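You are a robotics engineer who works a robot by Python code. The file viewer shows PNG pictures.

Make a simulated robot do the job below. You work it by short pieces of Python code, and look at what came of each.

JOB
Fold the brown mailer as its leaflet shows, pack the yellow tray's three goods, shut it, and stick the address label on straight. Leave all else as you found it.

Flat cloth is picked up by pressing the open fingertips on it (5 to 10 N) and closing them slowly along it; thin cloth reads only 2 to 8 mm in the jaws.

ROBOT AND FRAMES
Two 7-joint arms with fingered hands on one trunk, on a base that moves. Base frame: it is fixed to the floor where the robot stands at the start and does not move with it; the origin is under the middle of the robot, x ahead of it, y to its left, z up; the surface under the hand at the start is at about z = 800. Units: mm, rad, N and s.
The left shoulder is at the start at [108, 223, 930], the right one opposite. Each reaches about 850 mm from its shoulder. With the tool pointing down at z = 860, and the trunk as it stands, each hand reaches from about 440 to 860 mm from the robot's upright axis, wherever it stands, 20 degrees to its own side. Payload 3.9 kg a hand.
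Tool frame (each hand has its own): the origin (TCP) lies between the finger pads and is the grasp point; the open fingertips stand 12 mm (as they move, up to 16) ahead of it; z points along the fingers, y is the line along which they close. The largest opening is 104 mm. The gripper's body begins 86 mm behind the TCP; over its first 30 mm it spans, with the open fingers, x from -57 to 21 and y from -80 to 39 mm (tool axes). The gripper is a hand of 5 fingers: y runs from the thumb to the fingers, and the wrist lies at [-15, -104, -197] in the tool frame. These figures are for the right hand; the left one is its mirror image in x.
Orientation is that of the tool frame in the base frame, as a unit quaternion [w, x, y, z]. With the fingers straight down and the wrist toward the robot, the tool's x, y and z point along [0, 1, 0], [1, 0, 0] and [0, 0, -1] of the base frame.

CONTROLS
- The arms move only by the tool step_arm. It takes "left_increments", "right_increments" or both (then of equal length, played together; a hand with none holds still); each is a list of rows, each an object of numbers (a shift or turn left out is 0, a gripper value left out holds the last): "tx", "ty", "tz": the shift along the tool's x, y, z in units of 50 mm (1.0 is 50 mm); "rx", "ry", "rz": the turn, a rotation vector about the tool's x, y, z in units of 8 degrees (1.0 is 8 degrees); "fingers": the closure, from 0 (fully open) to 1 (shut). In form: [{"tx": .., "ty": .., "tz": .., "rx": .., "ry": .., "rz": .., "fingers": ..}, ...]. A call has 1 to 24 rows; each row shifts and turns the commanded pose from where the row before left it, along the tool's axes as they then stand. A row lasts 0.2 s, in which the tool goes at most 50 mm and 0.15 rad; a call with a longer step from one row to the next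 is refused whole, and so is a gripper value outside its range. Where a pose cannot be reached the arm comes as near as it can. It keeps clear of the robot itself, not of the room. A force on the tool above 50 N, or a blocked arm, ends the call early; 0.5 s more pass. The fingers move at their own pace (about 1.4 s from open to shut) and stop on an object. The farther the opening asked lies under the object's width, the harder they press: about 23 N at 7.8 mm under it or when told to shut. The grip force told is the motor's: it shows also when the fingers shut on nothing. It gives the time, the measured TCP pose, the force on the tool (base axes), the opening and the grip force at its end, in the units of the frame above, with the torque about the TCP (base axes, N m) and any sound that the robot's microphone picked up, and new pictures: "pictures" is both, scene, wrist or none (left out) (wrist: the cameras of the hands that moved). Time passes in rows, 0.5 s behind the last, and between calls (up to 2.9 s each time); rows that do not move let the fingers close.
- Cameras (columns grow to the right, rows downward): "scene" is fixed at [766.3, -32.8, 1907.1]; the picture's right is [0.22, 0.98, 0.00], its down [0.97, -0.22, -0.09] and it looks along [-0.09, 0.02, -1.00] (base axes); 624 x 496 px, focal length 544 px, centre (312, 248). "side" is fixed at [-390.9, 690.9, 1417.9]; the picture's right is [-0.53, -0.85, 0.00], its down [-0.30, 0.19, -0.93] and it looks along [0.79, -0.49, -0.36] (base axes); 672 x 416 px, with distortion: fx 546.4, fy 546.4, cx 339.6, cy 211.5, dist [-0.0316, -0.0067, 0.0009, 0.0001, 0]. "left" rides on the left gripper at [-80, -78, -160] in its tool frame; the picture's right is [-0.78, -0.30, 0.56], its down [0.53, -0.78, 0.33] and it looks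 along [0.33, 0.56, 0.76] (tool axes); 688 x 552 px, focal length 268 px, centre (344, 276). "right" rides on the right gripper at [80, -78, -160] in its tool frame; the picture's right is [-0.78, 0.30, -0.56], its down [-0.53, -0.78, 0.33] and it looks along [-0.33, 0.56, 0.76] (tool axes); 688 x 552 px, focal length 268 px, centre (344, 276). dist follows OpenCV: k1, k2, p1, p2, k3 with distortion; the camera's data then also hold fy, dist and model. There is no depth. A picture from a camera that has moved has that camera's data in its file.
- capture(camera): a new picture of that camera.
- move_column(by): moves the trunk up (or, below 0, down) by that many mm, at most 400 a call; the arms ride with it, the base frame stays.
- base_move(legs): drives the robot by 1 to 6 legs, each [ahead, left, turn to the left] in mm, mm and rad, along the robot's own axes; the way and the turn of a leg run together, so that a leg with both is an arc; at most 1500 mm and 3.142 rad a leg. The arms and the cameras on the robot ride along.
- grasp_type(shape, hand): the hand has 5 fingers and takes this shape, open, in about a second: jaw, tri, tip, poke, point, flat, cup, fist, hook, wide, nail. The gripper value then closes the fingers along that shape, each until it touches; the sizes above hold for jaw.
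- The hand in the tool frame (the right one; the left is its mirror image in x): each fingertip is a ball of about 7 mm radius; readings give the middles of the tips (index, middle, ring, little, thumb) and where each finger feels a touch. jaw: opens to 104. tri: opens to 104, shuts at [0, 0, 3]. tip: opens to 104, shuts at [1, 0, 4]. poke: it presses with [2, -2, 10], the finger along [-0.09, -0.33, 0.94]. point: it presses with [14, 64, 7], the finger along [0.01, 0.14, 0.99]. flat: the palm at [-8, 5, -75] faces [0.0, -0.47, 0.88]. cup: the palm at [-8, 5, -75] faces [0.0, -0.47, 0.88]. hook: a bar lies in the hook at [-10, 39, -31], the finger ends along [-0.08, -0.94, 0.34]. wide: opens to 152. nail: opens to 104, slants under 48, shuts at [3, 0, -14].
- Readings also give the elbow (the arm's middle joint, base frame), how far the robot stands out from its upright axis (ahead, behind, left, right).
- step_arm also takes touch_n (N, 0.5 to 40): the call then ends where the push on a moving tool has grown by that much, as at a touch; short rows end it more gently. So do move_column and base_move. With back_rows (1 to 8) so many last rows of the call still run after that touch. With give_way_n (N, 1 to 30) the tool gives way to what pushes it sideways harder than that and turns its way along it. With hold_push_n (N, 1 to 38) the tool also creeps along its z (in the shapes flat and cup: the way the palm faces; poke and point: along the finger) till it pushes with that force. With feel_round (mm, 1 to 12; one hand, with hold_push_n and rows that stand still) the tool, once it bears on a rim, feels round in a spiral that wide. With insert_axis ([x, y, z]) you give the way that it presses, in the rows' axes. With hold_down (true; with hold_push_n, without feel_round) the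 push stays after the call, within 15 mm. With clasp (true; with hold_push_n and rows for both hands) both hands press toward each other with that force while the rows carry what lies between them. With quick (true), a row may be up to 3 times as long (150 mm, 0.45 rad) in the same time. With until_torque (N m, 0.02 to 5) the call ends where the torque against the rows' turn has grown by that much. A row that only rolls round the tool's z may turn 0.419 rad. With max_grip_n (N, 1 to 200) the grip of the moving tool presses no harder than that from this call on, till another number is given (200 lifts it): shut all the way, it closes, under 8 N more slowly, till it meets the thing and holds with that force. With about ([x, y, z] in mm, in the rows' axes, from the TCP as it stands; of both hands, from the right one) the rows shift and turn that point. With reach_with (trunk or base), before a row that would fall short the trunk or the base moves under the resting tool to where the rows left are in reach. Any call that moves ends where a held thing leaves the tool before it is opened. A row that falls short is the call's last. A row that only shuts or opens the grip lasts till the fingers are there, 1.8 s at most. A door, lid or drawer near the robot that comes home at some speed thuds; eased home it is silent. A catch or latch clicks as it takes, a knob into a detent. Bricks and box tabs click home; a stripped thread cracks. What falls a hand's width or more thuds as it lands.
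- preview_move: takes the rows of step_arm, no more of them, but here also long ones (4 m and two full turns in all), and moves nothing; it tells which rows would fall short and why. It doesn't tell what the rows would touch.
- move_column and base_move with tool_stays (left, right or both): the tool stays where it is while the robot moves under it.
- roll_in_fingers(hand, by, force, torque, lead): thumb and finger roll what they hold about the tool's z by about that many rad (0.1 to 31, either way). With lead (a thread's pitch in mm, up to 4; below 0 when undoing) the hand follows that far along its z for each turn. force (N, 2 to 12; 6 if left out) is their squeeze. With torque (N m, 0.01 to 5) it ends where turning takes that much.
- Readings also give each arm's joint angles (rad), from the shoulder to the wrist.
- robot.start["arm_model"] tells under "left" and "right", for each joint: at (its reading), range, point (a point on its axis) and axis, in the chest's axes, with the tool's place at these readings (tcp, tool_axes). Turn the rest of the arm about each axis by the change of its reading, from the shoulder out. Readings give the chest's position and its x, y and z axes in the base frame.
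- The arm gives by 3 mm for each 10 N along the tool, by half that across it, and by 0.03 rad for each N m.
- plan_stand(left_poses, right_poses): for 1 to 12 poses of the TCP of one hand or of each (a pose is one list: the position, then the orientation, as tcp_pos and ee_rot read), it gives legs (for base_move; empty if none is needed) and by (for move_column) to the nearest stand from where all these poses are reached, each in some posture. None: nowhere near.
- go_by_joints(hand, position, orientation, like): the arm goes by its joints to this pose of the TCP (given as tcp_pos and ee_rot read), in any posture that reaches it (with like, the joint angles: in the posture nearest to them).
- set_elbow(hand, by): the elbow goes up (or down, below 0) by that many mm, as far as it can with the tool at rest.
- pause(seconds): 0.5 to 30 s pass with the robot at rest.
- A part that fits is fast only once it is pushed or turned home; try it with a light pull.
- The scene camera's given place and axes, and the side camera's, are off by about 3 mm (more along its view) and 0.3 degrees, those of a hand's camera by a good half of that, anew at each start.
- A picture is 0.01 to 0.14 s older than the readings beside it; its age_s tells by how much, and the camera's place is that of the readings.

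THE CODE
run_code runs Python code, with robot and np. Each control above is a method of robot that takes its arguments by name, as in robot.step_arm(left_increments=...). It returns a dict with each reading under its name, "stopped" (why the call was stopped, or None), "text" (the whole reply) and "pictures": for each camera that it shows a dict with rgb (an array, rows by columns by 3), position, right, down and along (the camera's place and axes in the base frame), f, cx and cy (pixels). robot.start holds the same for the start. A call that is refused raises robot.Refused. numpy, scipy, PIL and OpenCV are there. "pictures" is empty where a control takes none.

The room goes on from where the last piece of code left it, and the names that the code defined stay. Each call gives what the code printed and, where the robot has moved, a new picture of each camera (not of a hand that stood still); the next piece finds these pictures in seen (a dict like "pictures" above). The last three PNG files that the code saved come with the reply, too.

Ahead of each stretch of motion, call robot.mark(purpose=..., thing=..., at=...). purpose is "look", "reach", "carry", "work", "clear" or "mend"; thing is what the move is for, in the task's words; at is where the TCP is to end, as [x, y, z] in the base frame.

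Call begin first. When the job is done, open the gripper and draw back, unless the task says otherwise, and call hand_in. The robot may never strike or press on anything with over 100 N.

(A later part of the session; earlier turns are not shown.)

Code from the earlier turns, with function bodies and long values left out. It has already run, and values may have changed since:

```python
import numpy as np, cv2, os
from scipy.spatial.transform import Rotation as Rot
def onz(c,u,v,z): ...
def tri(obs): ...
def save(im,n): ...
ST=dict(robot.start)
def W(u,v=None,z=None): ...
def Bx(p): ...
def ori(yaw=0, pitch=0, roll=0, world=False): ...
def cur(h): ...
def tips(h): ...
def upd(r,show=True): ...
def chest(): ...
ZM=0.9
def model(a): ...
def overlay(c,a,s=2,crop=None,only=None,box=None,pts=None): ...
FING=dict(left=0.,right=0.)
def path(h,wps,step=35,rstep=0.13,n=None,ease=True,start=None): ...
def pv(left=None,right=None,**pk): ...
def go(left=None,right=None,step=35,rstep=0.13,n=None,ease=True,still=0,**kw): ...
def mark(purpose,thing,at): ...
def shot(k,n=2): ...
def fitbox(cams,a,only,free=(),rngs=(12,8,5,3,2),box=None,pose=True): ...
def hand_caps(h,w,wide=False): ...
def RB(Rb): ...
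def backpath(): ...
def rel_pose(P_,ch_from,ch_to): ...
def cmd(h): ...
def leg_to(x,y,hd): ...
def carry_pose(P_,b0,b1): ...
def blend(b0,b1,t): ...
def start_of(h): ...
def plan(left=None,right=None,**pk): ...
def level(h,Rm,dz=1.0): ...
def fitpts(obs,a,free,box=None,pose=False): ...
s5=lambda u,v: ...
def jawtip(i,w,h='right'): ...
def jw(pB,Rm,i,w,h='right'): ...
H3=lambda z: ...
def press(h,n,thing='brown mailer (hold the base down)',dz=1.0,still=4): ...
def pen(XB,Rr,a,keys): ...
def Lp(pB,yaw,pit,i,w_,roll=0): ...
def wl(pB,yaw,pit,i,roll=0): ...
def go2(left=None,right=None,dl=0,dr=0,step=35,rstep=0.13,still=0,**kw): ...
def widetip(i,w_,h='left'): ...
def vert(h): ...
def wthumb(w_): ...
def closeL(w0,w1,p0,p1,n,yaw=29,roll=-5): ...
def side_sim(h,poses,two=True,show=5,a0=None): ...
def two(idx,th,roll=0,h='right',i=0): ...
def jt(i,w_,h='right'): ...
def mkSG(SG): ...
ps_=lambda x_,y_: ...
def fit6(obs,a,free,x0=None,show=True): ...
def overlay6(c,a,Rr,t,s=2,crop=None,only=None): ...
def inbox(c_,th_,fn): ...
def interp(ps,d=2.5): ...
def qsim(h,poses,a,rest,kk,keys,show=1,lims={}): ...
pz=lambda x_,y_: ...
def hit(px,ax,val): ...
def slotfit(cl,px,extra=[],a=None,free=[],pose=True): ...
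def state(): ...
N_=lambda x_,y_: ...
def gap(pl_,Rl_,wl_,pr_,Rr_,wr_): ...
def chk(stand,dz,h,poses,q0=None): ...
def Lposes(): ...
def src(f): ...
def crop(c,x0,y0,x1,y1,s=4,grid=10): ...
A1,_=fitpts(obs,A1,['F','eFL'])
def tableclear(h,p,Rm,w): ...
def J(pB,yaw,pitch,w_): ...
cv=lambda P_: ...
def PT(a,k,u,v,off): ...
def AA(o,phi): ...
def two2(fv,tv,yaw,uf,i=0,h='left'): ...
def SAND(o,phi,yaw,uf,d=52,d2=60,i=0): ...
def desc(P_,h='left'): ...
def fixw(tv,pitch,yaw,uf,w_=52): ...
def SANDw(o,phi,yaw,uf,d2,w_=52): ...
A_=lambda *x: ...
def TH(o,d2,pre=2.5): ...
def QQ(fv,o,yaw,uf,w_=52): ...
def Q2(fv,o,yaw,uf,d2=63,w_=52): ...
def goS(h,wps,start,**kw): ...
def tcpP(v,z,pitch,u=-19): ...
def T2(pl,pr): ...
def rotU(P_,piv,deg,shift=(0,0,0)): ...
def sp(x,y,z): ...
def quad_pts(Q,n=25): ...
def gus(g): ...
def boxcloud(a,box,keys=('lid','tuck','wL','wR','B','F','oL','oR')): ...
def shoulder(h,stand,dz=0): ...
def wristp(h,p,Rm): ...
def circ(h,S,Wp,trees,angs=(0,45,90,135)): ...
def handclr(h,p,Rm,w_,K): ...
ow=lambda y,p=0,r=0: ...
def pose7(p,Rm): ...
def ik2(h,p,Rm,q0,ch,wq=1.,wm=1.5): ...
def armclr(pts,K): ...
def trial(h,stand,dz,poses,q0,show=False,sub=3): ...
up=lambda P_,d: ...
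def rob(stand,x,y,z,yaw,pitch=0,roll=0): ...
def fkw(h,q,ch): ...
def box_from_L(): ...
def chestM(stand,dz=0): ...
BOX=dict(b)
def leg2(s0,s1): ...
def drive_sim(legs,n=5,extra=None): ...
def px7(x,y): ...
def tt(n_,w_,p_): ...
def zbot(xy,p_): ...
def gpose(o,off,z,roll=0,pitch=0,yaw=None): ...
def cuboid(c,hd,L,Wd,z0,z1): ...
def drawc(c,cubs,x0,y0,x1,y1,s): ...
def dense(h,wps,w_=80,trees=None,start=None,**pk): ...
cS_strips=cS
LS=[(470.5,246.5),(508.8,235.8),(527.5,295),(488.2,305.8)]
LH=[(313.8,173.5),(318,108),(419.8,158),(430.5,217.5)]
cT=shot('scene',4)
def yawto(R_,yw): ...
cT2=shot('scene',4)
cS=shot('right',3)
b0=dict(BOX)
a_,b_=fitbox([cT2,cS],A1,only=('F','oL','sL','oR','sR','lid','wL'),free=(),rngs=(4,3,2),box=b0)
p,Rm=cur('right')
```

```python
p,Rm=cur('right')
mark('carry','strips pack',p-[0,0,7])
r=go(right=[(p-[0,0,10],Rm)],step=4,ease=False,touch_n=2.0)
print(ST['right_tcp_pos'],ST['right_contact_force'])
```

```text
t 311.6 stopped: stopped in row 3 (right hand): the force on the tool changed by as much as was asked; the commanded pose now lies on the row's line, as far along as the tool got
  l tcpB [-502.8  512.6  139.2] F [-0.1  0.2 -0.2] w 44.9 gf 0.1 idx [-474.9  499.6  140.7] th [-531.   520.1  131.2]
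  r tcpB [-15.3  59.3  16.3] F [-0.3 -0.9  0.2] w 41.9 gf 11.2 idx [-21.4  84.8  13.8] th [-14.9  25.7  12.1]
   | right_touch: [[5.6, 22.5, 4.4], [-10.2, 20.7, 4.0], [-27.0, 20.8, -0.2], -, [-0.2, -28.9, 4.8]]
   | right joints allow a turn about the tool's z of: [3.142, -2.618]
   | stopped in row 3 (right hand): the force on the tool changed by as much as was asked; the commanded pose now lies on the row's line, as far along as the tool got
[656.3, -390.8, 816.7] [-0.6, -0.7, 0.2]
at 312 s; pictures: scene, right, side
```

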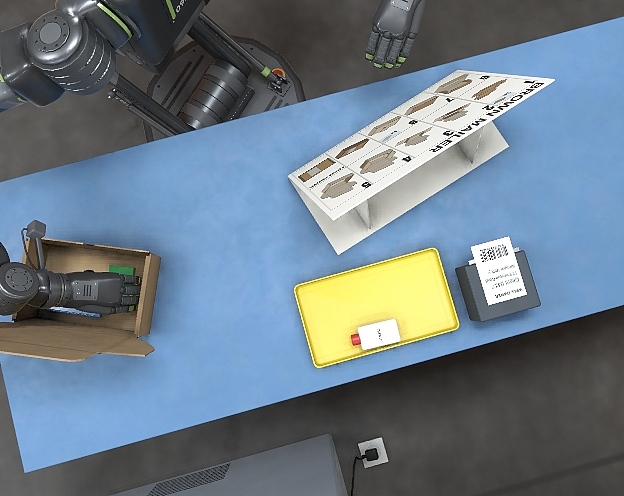

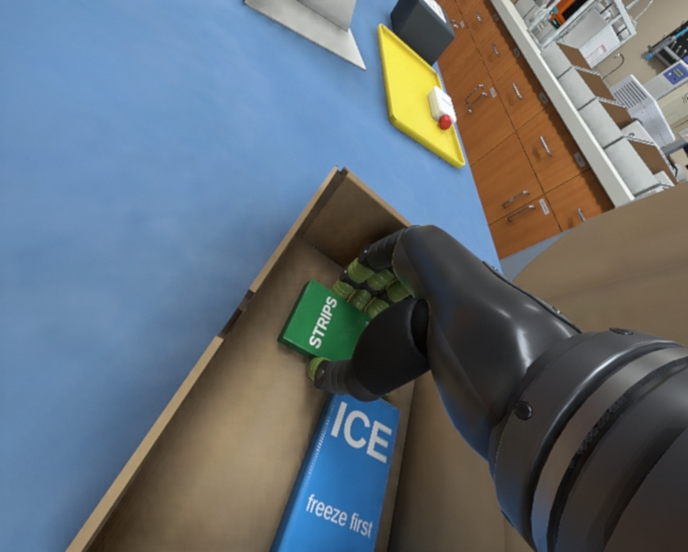

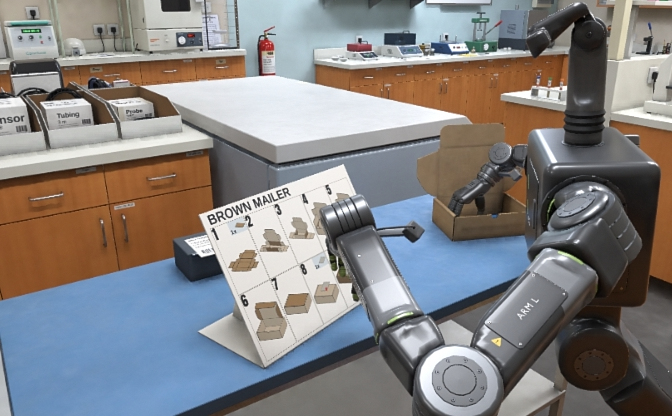

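```python
BOX.update(b_)
from scipy.spatial import cKDTree
KB=cKDTree(boxcloud(A1,BOX))
p,Rm=cur('right'); print(Bx(p))
f56=1-57/152; f106=1-108/152
preB=(A_(865,78,858),ow(90,0,-7))
wpB=[(W(-15,47,55),Rm,f56),(W(-15,50,104),Rm,f56),(W(5,170,116),ow(77,1,1),.55),(A_(808,-90,900),ow(86,0,-3),.42),(preB[0]+[-2,-8,12],preB[1],f106),preB+(f106,)]
old=FING['right']; FING['right']=f56
dense('right',wpB,w_=60,step=42); FING['right']=old
dense('right',[(A_(865,78,819),ow(90,0,-8))],w_=106,step=42,start=preB)
```

```text
[-15.5769941   49.89714745  16.3       ]
rows 17 err 0.0
  tree 0 hand ('cam', 89) [860.  68. 872.] arm 139 [863.  79. 858.]
  tree 1 hand ('midP', 14) [ 656. -392.  826.] arm 21 [ 725. -267.  916.]
rows 2 err 0.0
  tree 0 hand ('cam', 95) [865.  78. 848.] arm 138 [865.  78. 829.]
  tree 1 hand ('wrist', 251) [865.  78. 819.] arm 117 [865.  78. 819.]
at 312 s; pictures: none, as the robot has not moved
```

```python
mark('clear','strips pack (let go in the mailer)',wpB[1][0])
r=upd(robot.step_arm(right_increments=[{'fingers':f56}])); FING['right']=f56
print(np.array([Bx(t) for t in tips('right')]).round())
if ST['right_grip_width']>51:
    mark('reach','sample bottle',preB[0])
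    r=go(right=wpB,step=42)
    print(ST['right_tcp_pos']); print(tips('right').round(1))
```

```text
t 313.2 stopped: None
  l tcpB [-508.9  497.   139.2] F [0.6 0.7 0.4] w 44.9 gf 0.0 idx [-480.9  484.4  140.7] th [-537.2  504.2  131.2]
  r tcpB [-15.5  50.2  16.5] F [-0.5 -0.6 -0.5] w 52.4 gf 0.1 idx [-23.5  80.9  14.1] th [-14.6  18.3  11.4]
   | left_mean force: [0.24, 0.09, 0.18]
   | right_mean force: [0.04, -0.5, -0.03]
   | right_touch: [[6.3, 25.2, 4.8], -, -, -, [-0.4, -24.9, 4.3]]
   | right joints allow a turn about the tool's z of: [3.142, -2.618]
[[-23.  81.  14.]
 [ -7.  86.  13.]
 [  9.  87.  16.]
 [ 26.  90.  29.]
 [-15.  18.  11.]]
t 317.9 stopped: None
  l tcpB [-506.6  499.6  137.2] F [ 0.1  0.3 -0.6] w 44.9 gf 0.2 idx [-478.6  487.   138.7] th [-534.9  506.6  129.2]
  r tcpB [ 19.5 560.8  58. ] F [-0.3 -0.6 -0.2] w 105.7 gf 0.0 idx [ -6.7 614.8  54.4] th [ 40.2 502.7  57. ]
   | right joints allow a turn about the tool's z of: [2.443, -0.349]
[863.2, 77.6, 858.4]
[[857.  137.3 854.8]
 [874.9 138.5 856.7]
 [890.6 138.8 861.5]
 [902.9 136.1 884.2]
 [862.9  16.  857.4]]
at 318 s; pictures: scene, right, side
```

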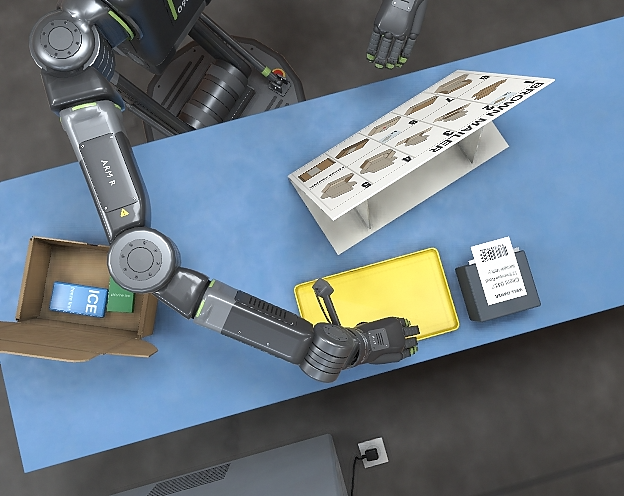

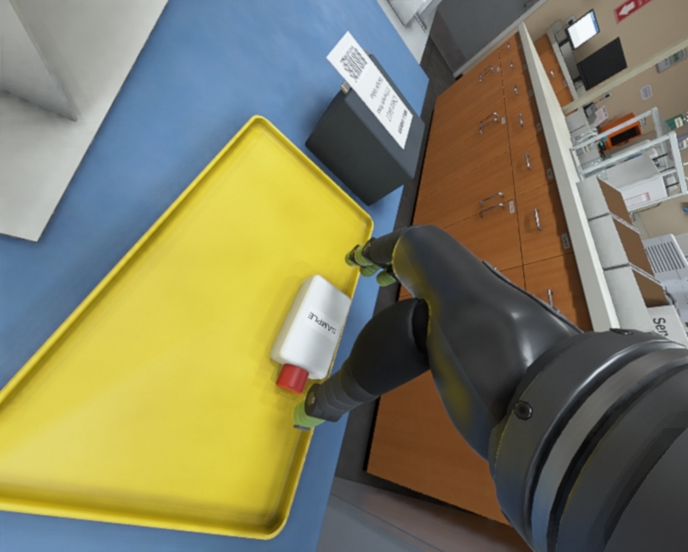

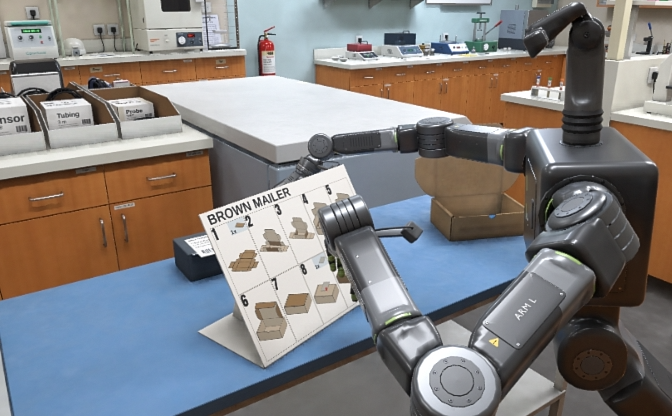

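```python
cT3=shot('scene',4); cS=shot('right',4); cD=shot('side',3)
cS_bottle=cS
a_,b_=fitbox([cT3,cD],A1,only=('F','oL','sL','oR','sR','lid','wL'),free=(),rngs=(4,3,2),box=BOX)
print(Bx(b_['c']))
save(overlay(cT3,A1,s=6,crop=(0,220,180,370),box=b_),'a.png')
save(drawc(cS,[cuboid(A_(868,86),90,78,47,803.5,825.5),cuboid(A_(868,39),90,16,22,803.5,825.5)],250,230,400,440,5),'b.png')
save(crop(cS,295,20,435,215,5),'c.png')
```

```text
fit n [100, 66] med 0.19 [ 655.4 -437.3  800.4] -20.33 {'F': 86, 'B': 86.5, 'eBR': 90, 'eFR': 90, 'oR': 90, 'eBL': 90, 'iR': 181, 'eFL': 90, 'sR': 88, 'lid': 0, 'wL': -3, 'oL': 90, 'iL': 181, 'sL': 88, 'wR': -3, 'tuck': -5}
[-0.5430929  5.8734532  0.       ]
at 318 s; pictures: a.png, b.png, c.png
```

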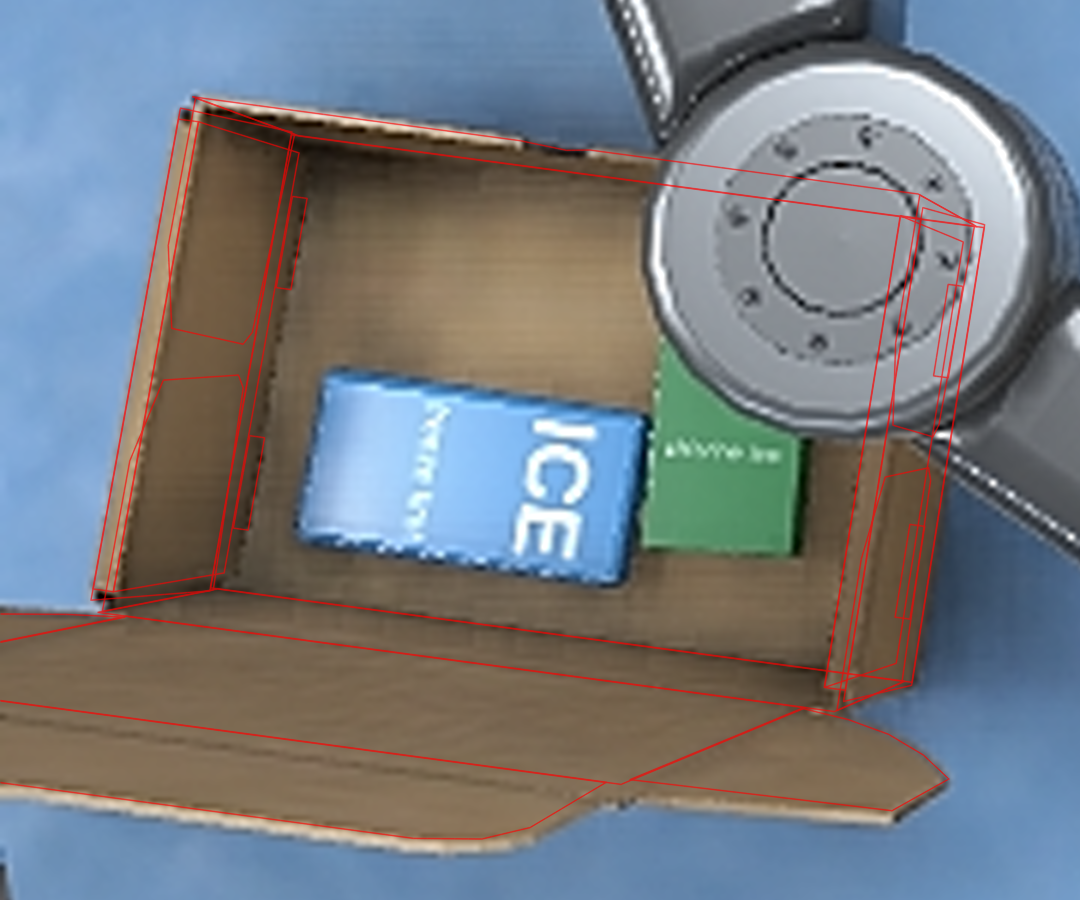

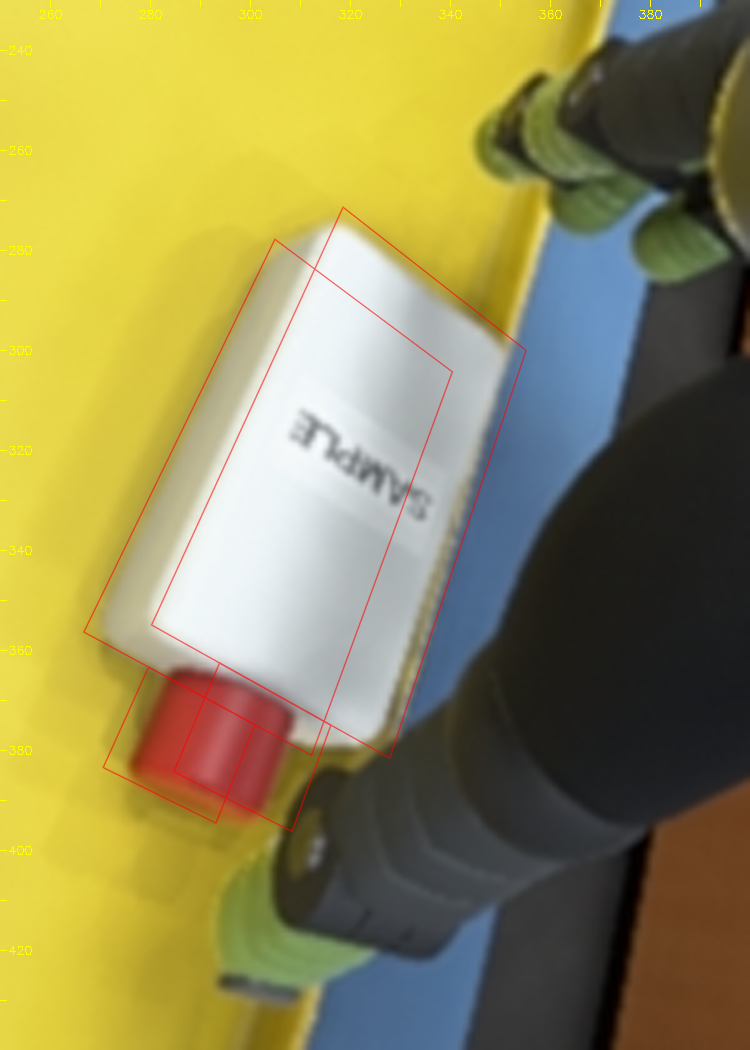

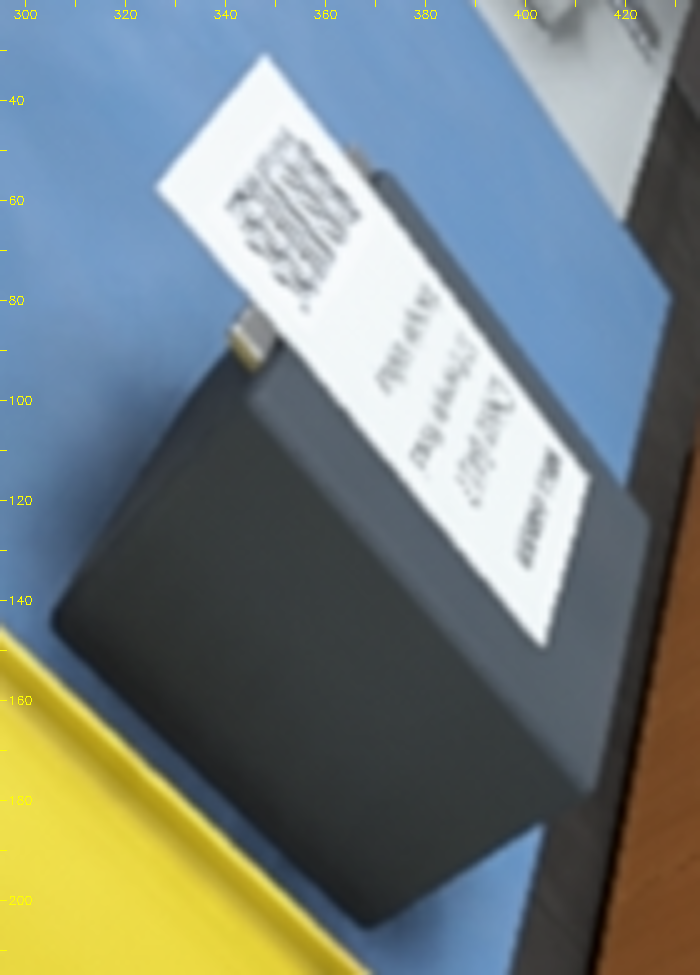

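```python
BOX.update(b_); KB=cKDTree(boxcloud(A1,BOX))
for uv in ((107.3,311.3),(110,277),(132.7,312.5)): print('strips',Bx(onz(cT3,*uv,815)).round(1))
for uv in ((54,281),(108.5,289),(104,318),(49.5,310)): print('ice',Bx(onz(cT3,*uv,813)).round(1))
LH2=[(326,57.5),(348,30.8),(413.2,115.5),(403.8,149.8)]
for a,b,c in zip(LS,LH,LH2): print(tri([(cT,*a),(cS_strips,*b),(cS_bottle,*c)]))
gB=(A_(866.5,78.5,818.5),ow(90,0,-8))
mark('reach','sample bottle',gB[0])
r=go(right=[(gB[0]+[0,0,14],gB[1]),gB],step=12,ease=False,touch_n=2.5)
print(ST['right_tcp_pos']); print(tips('right').round(1))
if not r['stopped']:
    r=upd(robot.step_arm(right_increments=[{'fingers':1.0},{'tz':0.}],max_grip_n=12)); FING['right']=1.0
    print(ST['right_tcp_pos']); print(tips('right').round(1))
```

```text
strips [43.3 27.3 14.6]
strips [-24.3  21.4  14.6]
strips [39.  77.4 14.6]
ice [ -1.7 -88.1  12.6]
ice [-0.3 21.7 12.6]
ice [57.3 22.3 12.6]
ice [ 56.  -86.9  12.6]
(array([740.31970708, 289.69313329, 870.69735648]), [array([-0. ,  0.1]), array([-0.3, -0.3]), array([0. , 0.1])])
(array([736.76632319, 365.95458938, 871.92927006]), [array([0.1, 0.2]), array([-0.4,  0.1]), array([ 0.1, -0.3])])
(array([852.61316735, 371.74346546, 873.25286754]), [array([ 0. , -0.3]), array([ 0. , -0.1]), array([0.2, 0.4])])
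(array([856.24785539, 294.28657947, 872.58375087]), [array([ 0. , -0.1]), array([-0.1,  0. ]), array([0.2, 0.1])])
t 319.9 stopped: None
  l tcpB [-509.7  489.9  137.2] F [-0.9 -0.8 -0.1] w 44.9 gf 0.0 idx [-481.5  477.5  138.7] th [-538.   496.7  129.2]
  r tcpB [ 18.4 558.   17.6] F [-0.8  0.4  0.5] w 105.7 gf 0.0 idx [ -8.2 611.8  14.1] th [ 39.8 500.2  16.4]
   | right joints allow a turn about the tool's z of: [0.349, -0.349]
[866.6, 79.5, 818.0]
[[860.3 139.2 814.5]
 [878.2 140.4 816.8]
 [893.8 140.8 821.8]
 [905.8 138.  844.6]
 [866.5  17.9 816.8]]
t 321.1 stopped: None
  l tcpB [-509.7  489.9  137.2] F [ 0.4  0.5 -0.5] w 44.9 gf 0.1 idx [-481.5  477.5  138.7] th [-538.   496.7  129.2]
  r tcpB [ 18.6 557.9  17.7] F [ 0.1 -0.2  0.1] w 92.5 gf 2.7 idx [ -7.4 611.6  15. ] th [ 40.  499.9  17.2]
   | left_mean force: [0.07, 0.31, 0.06]
   | right_mean force: [-0.08, -0.19, 0.02]
   | right_touch: [-, [-10.8, 40.9, 3.9], -, -, [0.0, -53.1, -7.8]]
   | right joints allow a turn about the tool's z of: [0.349, -0.349]
[866.7, 79.4, 818.1]
[[861.  138.8 815.4]
 [878.6 125.6 815.4]
 [894.7 126.5 822. ]
 [906.9 128.7 838.4]
 [866.6  17.6 817.6]]
at 321 s; pictures: scene, right, side
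```

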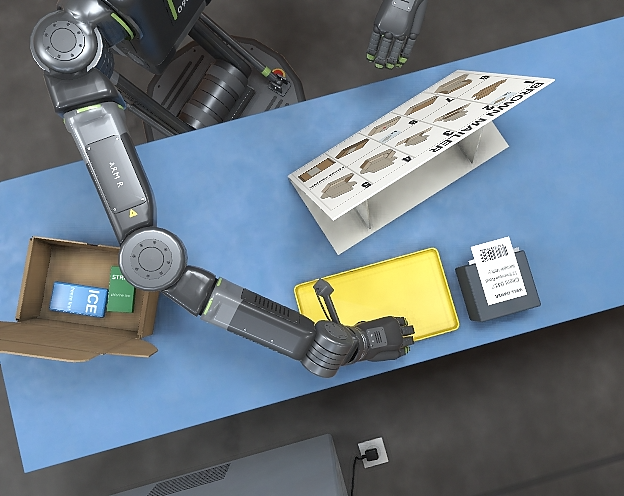

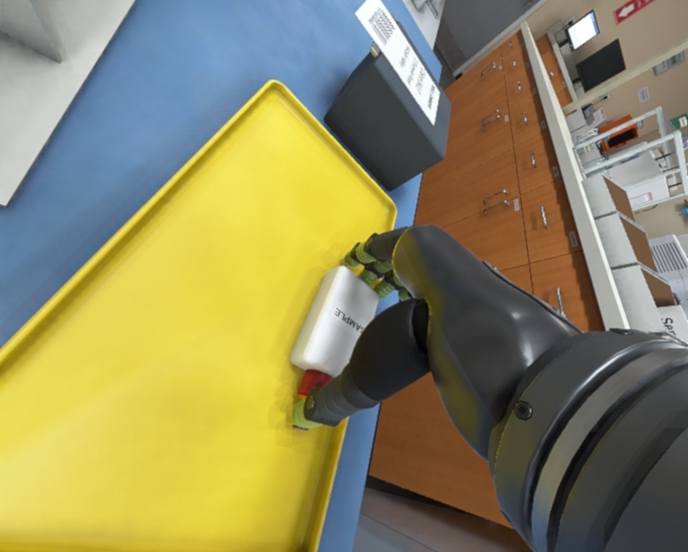

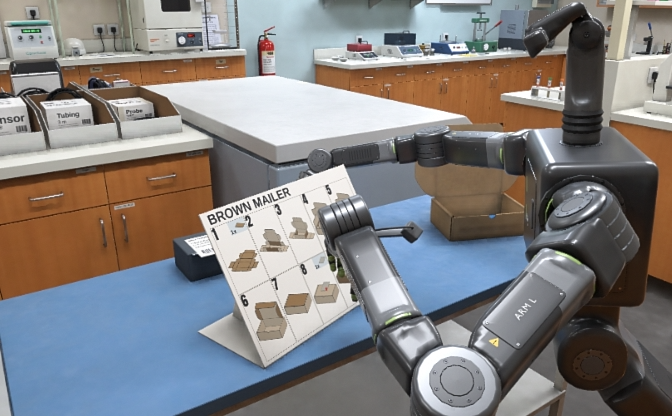

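```python
r=upd(robot.step_arm(right_increments=[{'fingers':1.0}]+[{'tz':0.}]*2,max_grip_n=12))
print(ST['right_tcp_pos']); print(tips('right').round(1))
cS=shot('right',3); save(crop(cS,260,220,420,440,4),'a.png')
```

```text
t 322.1 stopped: None
  l tcpB [-509.8  489.9  137.2] F [0.1 0.4 0.6] w 44.9 gf 0.0 idx [-481.7  477.5  138.8] th [-538.1  496.8  129.1]
  r tcpB [ 17.2 557.9  18.7] F [-0.4  0.6  0.5] w 88.0 gf 11.8 idx [ -6.9 607.   13.8] th [ 35.1 507.8  17.2]
   | left_mean force: [0.21, 0.1, -0.22]
   | right_mean force: [0.08, 0.3, 1.01]
   | right_touch: [[8.2, 46.6, -9.9], [-10.7, 46.2, 3.5], [-26.9, 44.7, -0.8], -, [1.4, -48.3, -3.6]]
   | right joints allow a turn about the tool's z of: [0.349, -0.349]
[865.4, 79.9, 819.1]
[[859.9 134.3 814.2]
 [876.9 131.6 816.8]
 [894.1 126.  822.1]
 [906.2 127.1 838.9]
 [864.8  26.7 817.6]]
at 322 s; pictures: scene, right, side, a.png
```

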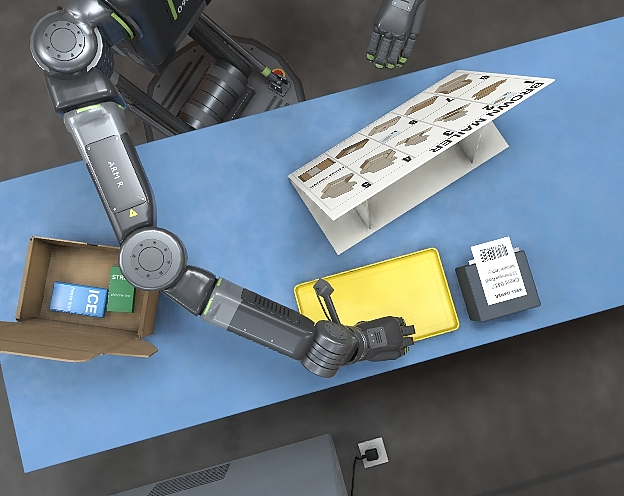

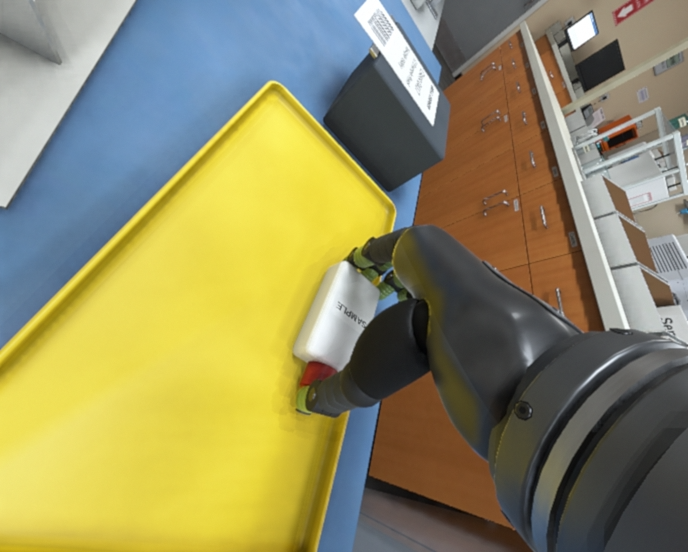

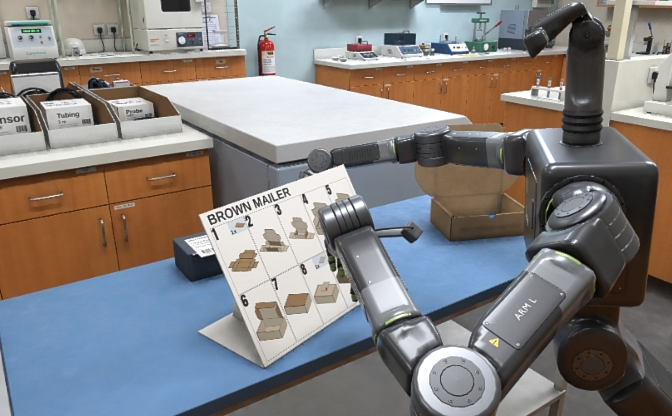

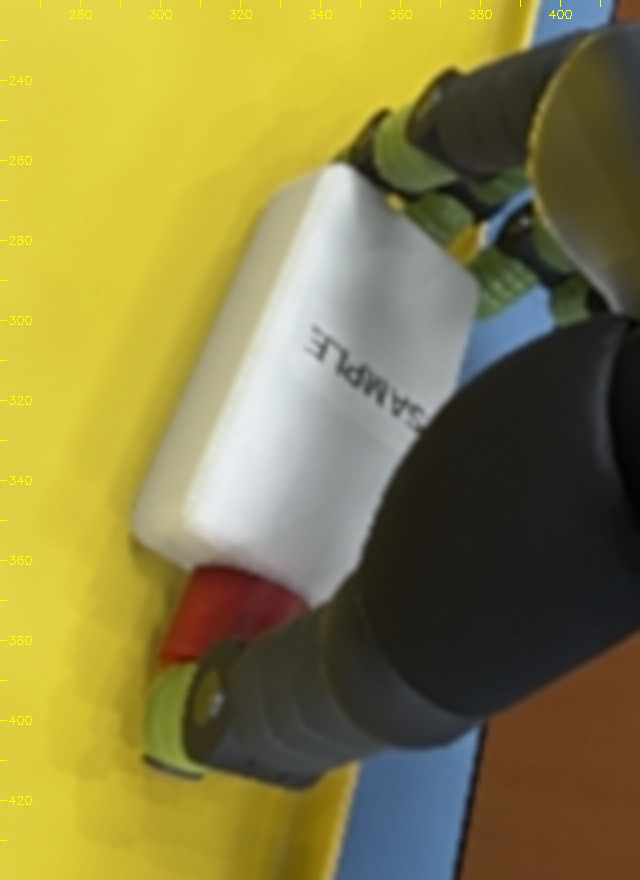

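```python
p,Rg=cur('right'); th=np.degrees(BOX['th'])
Rp=yawto(Rg,th+90)
wpC=[(p+[-1,0,12],Rg),(p+[-8,-14,45],Rg),(A_(806,-90,905),yawto(Rg,85)),(W(-10,130,122),yawto(Rg,75)),(W(-33,-30,114),Rp),(W(-36,-42,66),Rp),(W(-36,-42,30),Rp)]
dense('right',wpC,w_=90,step=36)
for z in (18,40,60,80): print(z,handclr('right',W(-36,-42,z),Rp,90,KB),handclr('right',W(-36,-40,z),Rp,102,KB))
import inspect
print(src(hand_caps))
```

```text
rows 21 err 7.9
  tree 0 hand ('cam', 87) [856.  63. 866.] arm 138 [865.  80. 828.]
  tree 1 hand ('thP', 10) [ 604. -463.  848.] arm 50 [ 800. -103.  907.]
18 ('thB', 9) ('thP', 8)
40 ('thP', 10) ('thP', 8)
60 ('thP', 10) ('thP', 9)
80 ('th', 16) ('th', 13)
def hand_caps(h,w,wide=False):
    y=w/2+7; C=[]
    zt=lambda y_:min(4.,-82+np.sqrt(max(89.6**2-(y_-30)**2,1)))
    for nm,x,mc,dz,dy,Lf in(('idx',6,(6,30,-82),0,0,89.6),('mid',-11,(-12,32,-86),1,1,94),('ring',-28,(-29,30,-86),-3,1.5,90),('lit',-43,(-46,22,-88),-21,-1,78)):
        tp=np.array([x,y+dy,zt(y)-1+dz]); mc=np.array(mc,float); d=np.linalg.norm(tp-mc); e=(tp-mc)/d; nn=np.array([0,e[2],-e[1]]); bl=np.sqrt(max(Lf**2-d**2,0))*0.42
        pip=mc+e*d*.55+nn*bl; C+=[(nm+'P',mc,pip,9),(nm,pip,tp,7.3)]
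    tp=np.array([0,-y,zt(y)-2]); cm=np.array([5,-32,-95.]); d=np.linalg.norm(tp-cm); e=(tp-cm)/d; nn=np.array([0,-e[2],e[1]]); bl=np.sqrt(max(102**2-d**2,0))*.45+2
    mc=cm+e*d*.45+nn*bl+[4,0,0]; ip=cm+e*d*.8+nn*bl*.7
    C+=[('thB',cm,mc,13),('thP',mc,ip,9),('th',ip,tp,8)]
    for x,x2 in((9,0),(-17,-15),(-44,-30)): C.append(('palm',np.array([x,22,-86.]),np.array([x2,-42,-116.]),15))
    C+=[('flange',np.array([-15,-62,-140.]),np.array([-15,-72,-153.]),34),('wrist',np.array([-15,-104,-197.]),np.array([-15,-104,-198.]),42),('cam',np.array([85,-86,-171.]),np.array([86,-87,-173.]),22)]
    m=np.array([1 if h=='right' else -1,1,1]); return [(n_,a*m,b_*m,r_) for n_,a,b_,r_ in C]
at 322 s; pictures: none, as the robot has not moved
```

```python
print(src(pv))
for w_ in wpC: print(w_[0].round(), np.round(np.linalg.norm(wristp('right',w_[0],w_[1])-A_(*chest()[0]) ),1) if False else '')
rows,_=path('right',wpC,step=36)
print(robot.preview_move(right_increments=rows)['text'][:900])
```

```text
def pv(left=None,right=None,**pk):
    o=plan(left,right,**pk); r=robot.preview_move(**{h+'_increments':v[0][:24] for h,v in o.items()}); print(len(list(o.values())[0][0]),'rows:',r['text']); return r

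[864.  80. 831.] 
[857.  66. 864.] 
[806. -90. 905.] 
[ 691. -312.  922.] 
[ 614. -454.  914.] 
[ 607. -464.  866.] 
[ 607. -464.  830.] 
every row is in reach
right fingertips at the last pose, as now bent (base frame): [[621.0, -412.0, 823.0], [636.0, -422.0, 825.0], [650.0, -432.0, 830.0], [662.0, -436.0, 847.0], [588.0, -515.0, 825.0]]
at 322 s; pictures: scene, side
```

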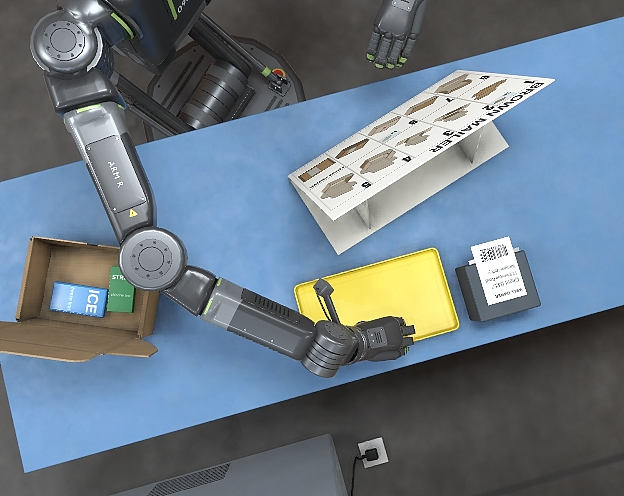

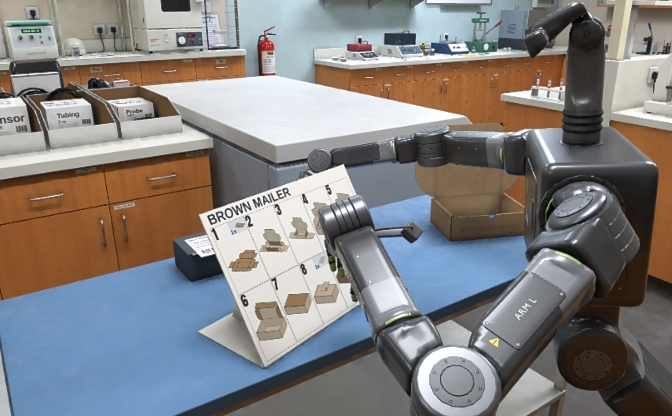

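```python
R4=ori(90,0,-4)
wpC=[(p+[-1,0,12],Rg),(p+[-8,-14,45],Rg),(A_(806,-90,905),ow(85,0,-6)),(W(-8,130,120),ow(75,0,-3)),(W(-28,-26,112),ori(90,0,-3)),(W(-35,-41,66),ori(90,0,-6)),(W(-36,-41,32),Rp)]
dense('right',wpC,w_=90,step=34)
mark('carry','sample bottle',W(-36,-42,18))
r=go(right=wpC,step=34)
state()
```

```text
rows 22 err 0.1
  tree 0 hand ('cam', 88) [857.  65. 865.] arm 138 [865.  80. 828.]
  tree 1 hand ('thP', 11) [ 606. -462.  850.] arm 43 [ 730. -241.  919.]
t 328.4 stopped: None
  l tcpB [-511.1  487.6  137.5] F [-0.9  0.2  0.6] w 44.9 gf 0.0 idx [-483.   475.1  139. ] th [-539.4  494.6  129.5]
  r tcpB [-35.5 -42.9  29.6] F [-0.1  0.2 -1. ] w 88.3 gf 12.1 idx [-40.8  11.6  25.1] th [-35.4 -96.8  26.9]
   | right_touch: [[6.8, 46.5, -7.3], [-10.7, 45.9, 4.0], [-25.8, 46.1, -1.2], -, [-0.3, -47.7, -3.8]]
   | right joints allow a turn about the tool's z of: [1.396, -2.967]
left tcp [-511.1  487.6  137.5] yaw -14.0 pitch 9.7 roll 0.2 [array([-483.,  475.,  139.]), array([-479.,  491.,  139.]), array([-476.,  508.,  142.]), array([-472.,  522.,  156.]), array([-539.,  495.,  129.])]
right tcp [-35.5 -42.9  29.6] yaw 89.9 pitch 0.4 roll -7.9 [array([-41.,  12.,  25.]), array([-24.,   7.,  27.]), array([-8.,  3., 33.]), array([ 5.,  4., 50.]), array([-35., -97.,  27.])]
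at 328 s; pictures: scene, right, side
```

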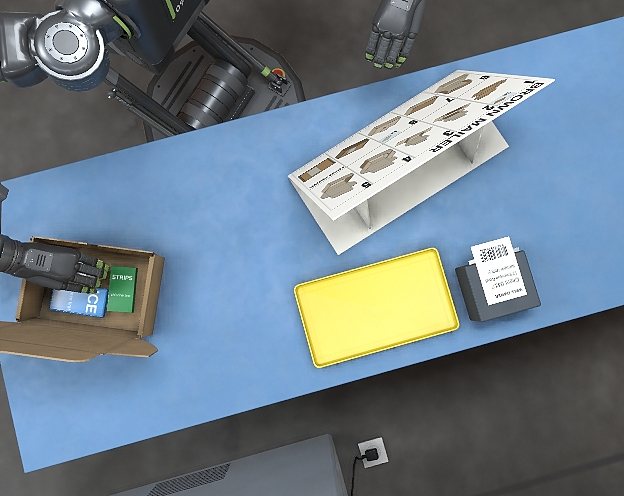

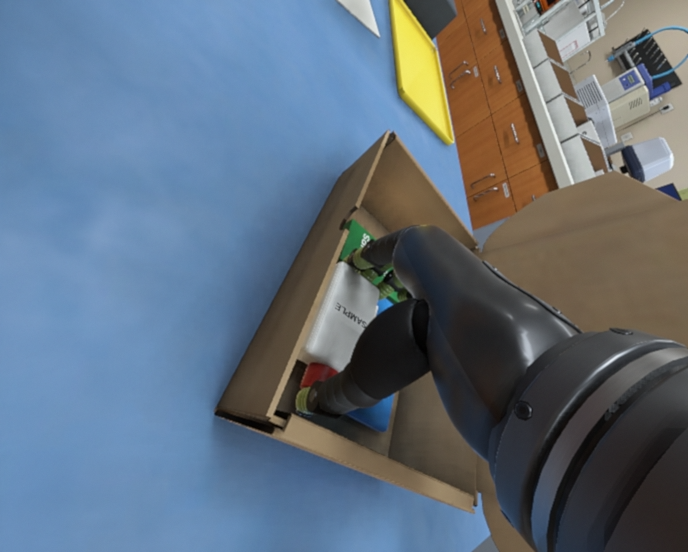

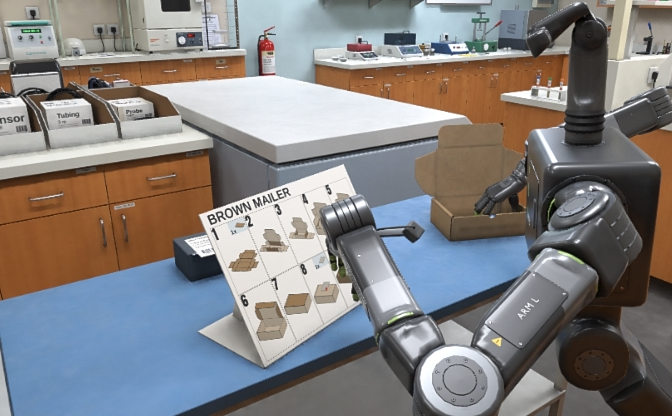

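```python
p,Rm=cur('right')
mark('carry','sample bottle',p-[0,0,12])
r=go(right=[(p-[0,0,15],Rm)],step=5,ease=False,touch_n=2.5)
state()
cT4=shot('scene',4); cS=shot('right',3)
save(crop(cT4,0,220,180,370,6),'a.png'); save(crop(cS,200,160,440,460,3),'b.png')
```

```text
t 329.7 stopped: stopped in row 3 (right hand): the force on the tool changed by as much as was asked; the commanded pose now lies on the row's line, as far along as the tool got
  l tcpB [-511.1  487.6  137.4] F [-0.3 -0.7 -0.2] w 44.9 gf 0.0 idx [-483.   475.1  138.9] th [-539.4  494.6  129.4]
  r tcpB [-33.9 -39.9  18.7] F [0.6 0.3 0.4] w 88.4 gf 12.0 idx [-39.3  14.5  14.3] th [-33.7 -93.8  15.9]
   | right_touch: [[6.6, 46.1, -9.6], [-11.6, 45.8, 3.9], [-26.3, 45.1, -0.1], -, [-0.3, -48.1, -4.3]]
   | right joints allow a turn about the tool's z of: [1.396, -2.967]
   | stopped in row 3 (right hand): the force on the tool changed by as much as was asked; the commanded pose now lies on the row's line, as far along as the tool got
left tcp [-511.1  487.6  137.4] yaw -14.0 pitch 9.7 roll 0.2 [array([-483.,  475.,  139.]), array([-479.,  491.,  139.]), array([-476.,  508.,  142.]), array([-472.,  522.,  155.]), array([-539.,  495.,  129.])]
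right tcp [-33.9 -39.9  18.7] yaw 90.0 pitch 0.5 roll -7.8 [array([-39.,  14.,  14.]), array([-22.,  10.,  16.]), array([-6.,  6., 22.]), array([ 7.,  7., 39.]), array([-34., -94.,  16.])]
at 330 s; pictures: scene, right, side, a.png, b.png
```

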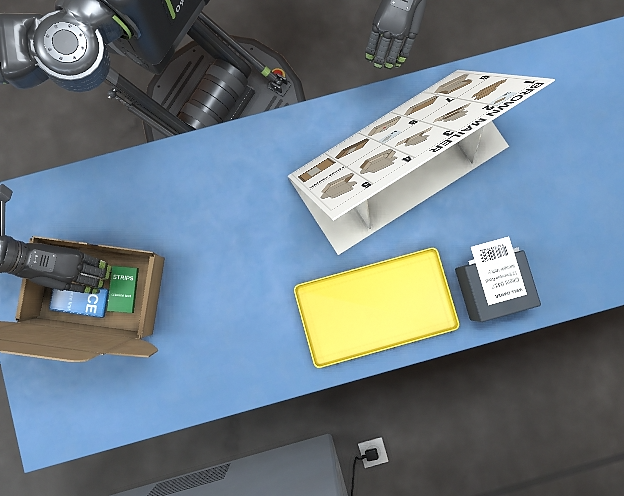

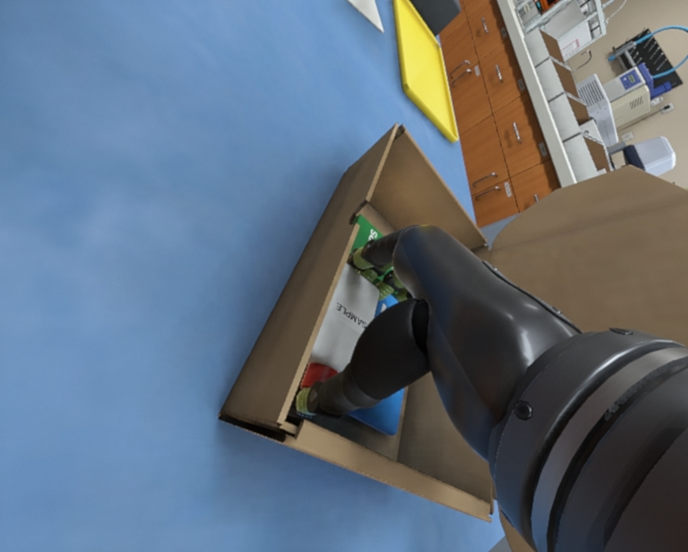

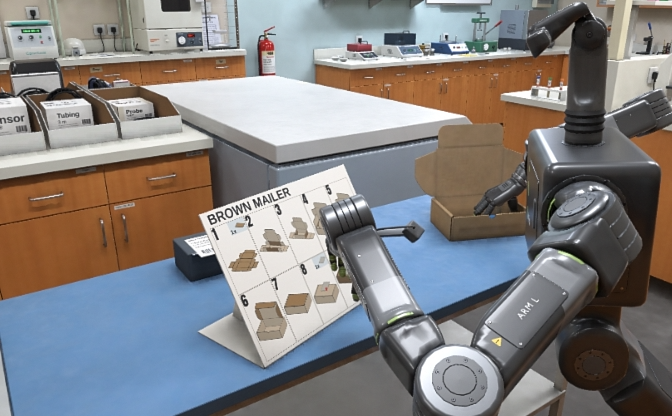

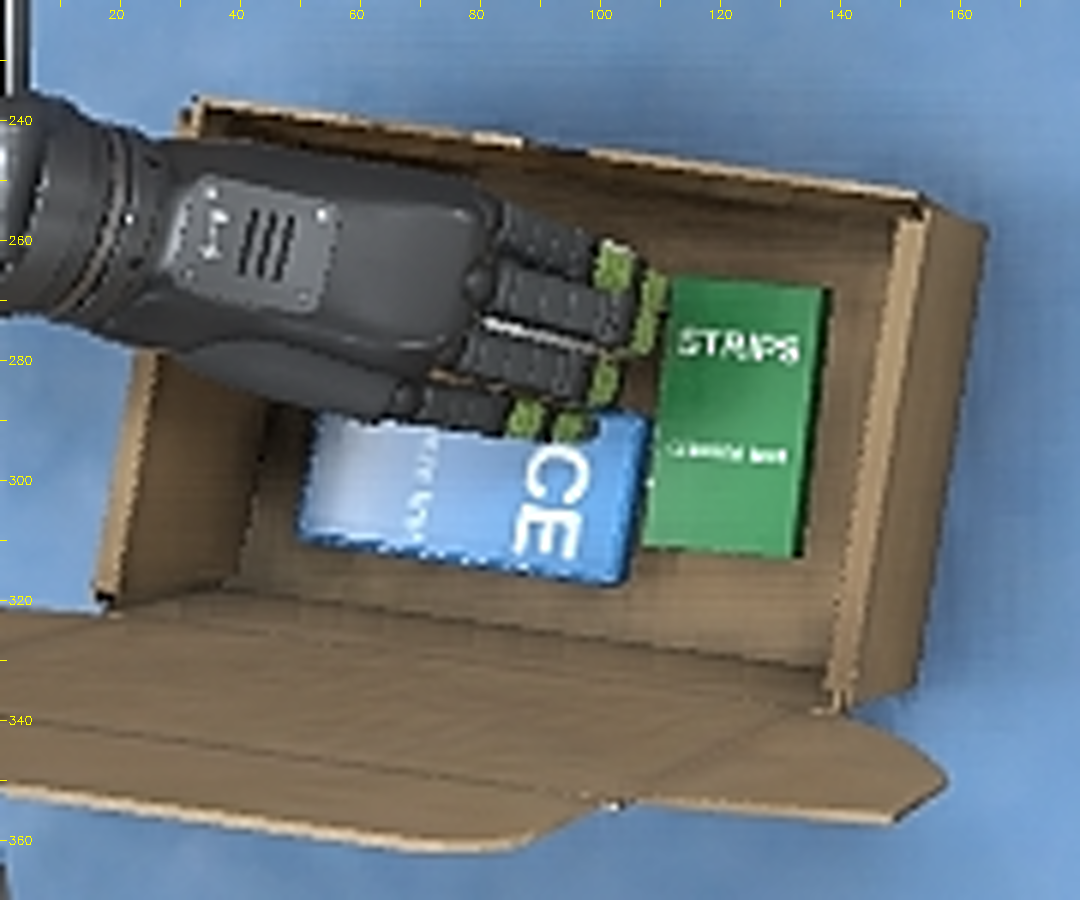

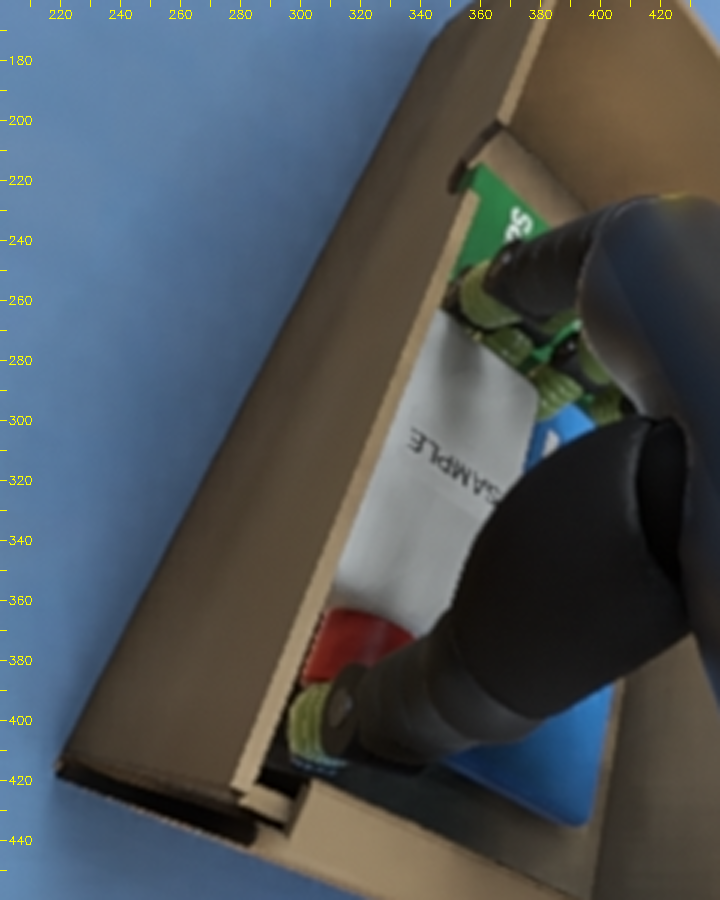

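```python
ZM_=ZM; print(ZM)
def lidf(lam,B=None):
    B=np.radians(A1['B'] if B is None else B); l=np.radians(lam)
    H=A_(76.5+73.5*np.cos(B),0,ZM+73.5*np.sin(B)); return H,A_(-np.cos(l),0,np.sin(l)),A_(-np.sin(l),0,-np.cos(l))
def RB(box=None): return Rot.from_euler('z',(box or BOX)['th']).as_matrix()
def wpose(h,lam,om,m,beta,s=105,d=48,back=0,out=0,rz=0):
    sg=1 if h=='left' else -1; H,e,n=lidf(lam); V=A_(0,sg,0); o_=np.radians(om); b=np.radians(beta)
    w=V*np.cos(o_)+n*np.sin(o_); o=-n*np.cos(o_)+V*np.sin(o_)
    P=H+106*V+s*e+d*w; z=-(w*np.cos(b)+e*np.sin(b)); P=P-back*z+out*o
    Rm=np.c_[np.cross(o,z),o,z]@Rot.from_euler('x',-np.radians(m)).as_matrix()@Rot.from_euler('z',np.radians(rz)*sg).as_matrix()
    return W(*P),RB()@Rm
def wseq(h,b0=25,dl=25,lag=-25):
    S=[wpose(h,93.5,-3,28,b0,back=45),wpose(h,93.5,-3,28,b0),wpose(h,93.5,25,26,b0),wpose(h,93,50,10,b0),wpose(h,92,75,-12,b0),wpose(h,90,95,lag,b0)]
    for lam in (75,60,42): S.append(wpose(h,lam,95,lag,np.interp(lam,[42,90],[dl+48,b0])))
    return S
SL_,SR_=wseq('left'),wseq('right')
for a,b in zip(SL_,SR_):
    print(Bx(b[0]).round(),'wrist',Bx(b[0]+b[1]@A_(-15,-104,-197)).round(),'cam',Bx(b[0]+b[1]@A_(85,-86,-171)).round(),gap(*a,3,*b,3))
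qL=np.array(ST['left_joint angles']); qR=np.array(ST['right_joint angles'])
for st in ((150,-260,-20),(150,-200,-20),(150,-161,-25),(100,-230,-20),(150,-230,-25)):
    stand=(st[0],st[1],np.radians(st[2]))
    print(st,'L',trial('left',stand,0,[rob(stand,*(A_(390,115,937)),-80,10)]+SL_,qL),'R',trial('right',stand,0,[(W(-36,-40,130),ori(90,0,-3))]+SR_,qR))
```

```text
0.9
[  93. -195.  198.] wrist [ -82. -324.  248.] cam [ -52. -267.  331.] (np.float64(363.6), 'th', 'th')
[  90. -154.  179.] wrist [ -85. -283.  229.] cam [ -55. -226.  312.] (np.float64(282.1), 'th', 'th')
[  67. -150.  180.] wrist [-146. -187.  235.] cam [ -92. -148.  316.] (np.float64(251.7), 'cam', 'cam')
[  50. -137.  181.] wrist [-162. -139.  253.] cam [ -95. -116.  331.] (np.float64(186.6), 'cam', 'cam')
[  38. -118.  181.] wrist [-168. -112.  265.] cam [ -96. -106.  341.] (np.float64(139.3), 'wrist', 'wrist')
[  33. -102.  179.] wrist [-173.  -73.  260.] cam [-103.  -84.  337.] (np.float64(61.5), 'wrist', 'wrist')
[   8. -102.  163.] wrist [-199.  -75.  244.] cam [-129.  -88.  321.] (np.float64(66.3), 'wrist', 'wrist')
[ -13. -102.  141.] wrist [-220.  -79.  222.] cam [-150.  -93.  300.] (np.float64(73.3), 'wrist', 'wrist')
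[ -29. -102.  109.] wrist [-236.  -84.  190.] cam [-166.  -98.  267.] (np.float64(83.9), 'wrist', 'wrist')
(150, -260, -20) L [0.04, 0.21, 1.7, 5.0, 136.0] R [0.13, 0.36, 1.53, 422.0, 102.0]
(150, -200, -20) L [0.04, 0.15, 1.66, -12.0, 139.0] R [0.04, 0.45, 1.4, 422.0, 102.0]
(150, -161, -25) L [0.04, 0.14, 1.7, -35.0, 139.0] R [0.03, 0.49, 1.18, 422.0, 102.0]
(100, -230, -20) L [0.03, 0.23, 1.45, 16.0, 143.0] R [0.04, 0.41, 1.23, 422.0, 102.0]
(150, -230, -25) L [0.05, 0.21, 1.77, -12.0, 134.0] R [0.09, 0.39, 1.37, 422.0, 102.0]
at 330 s; pictures: none, as the robot has not moved
```

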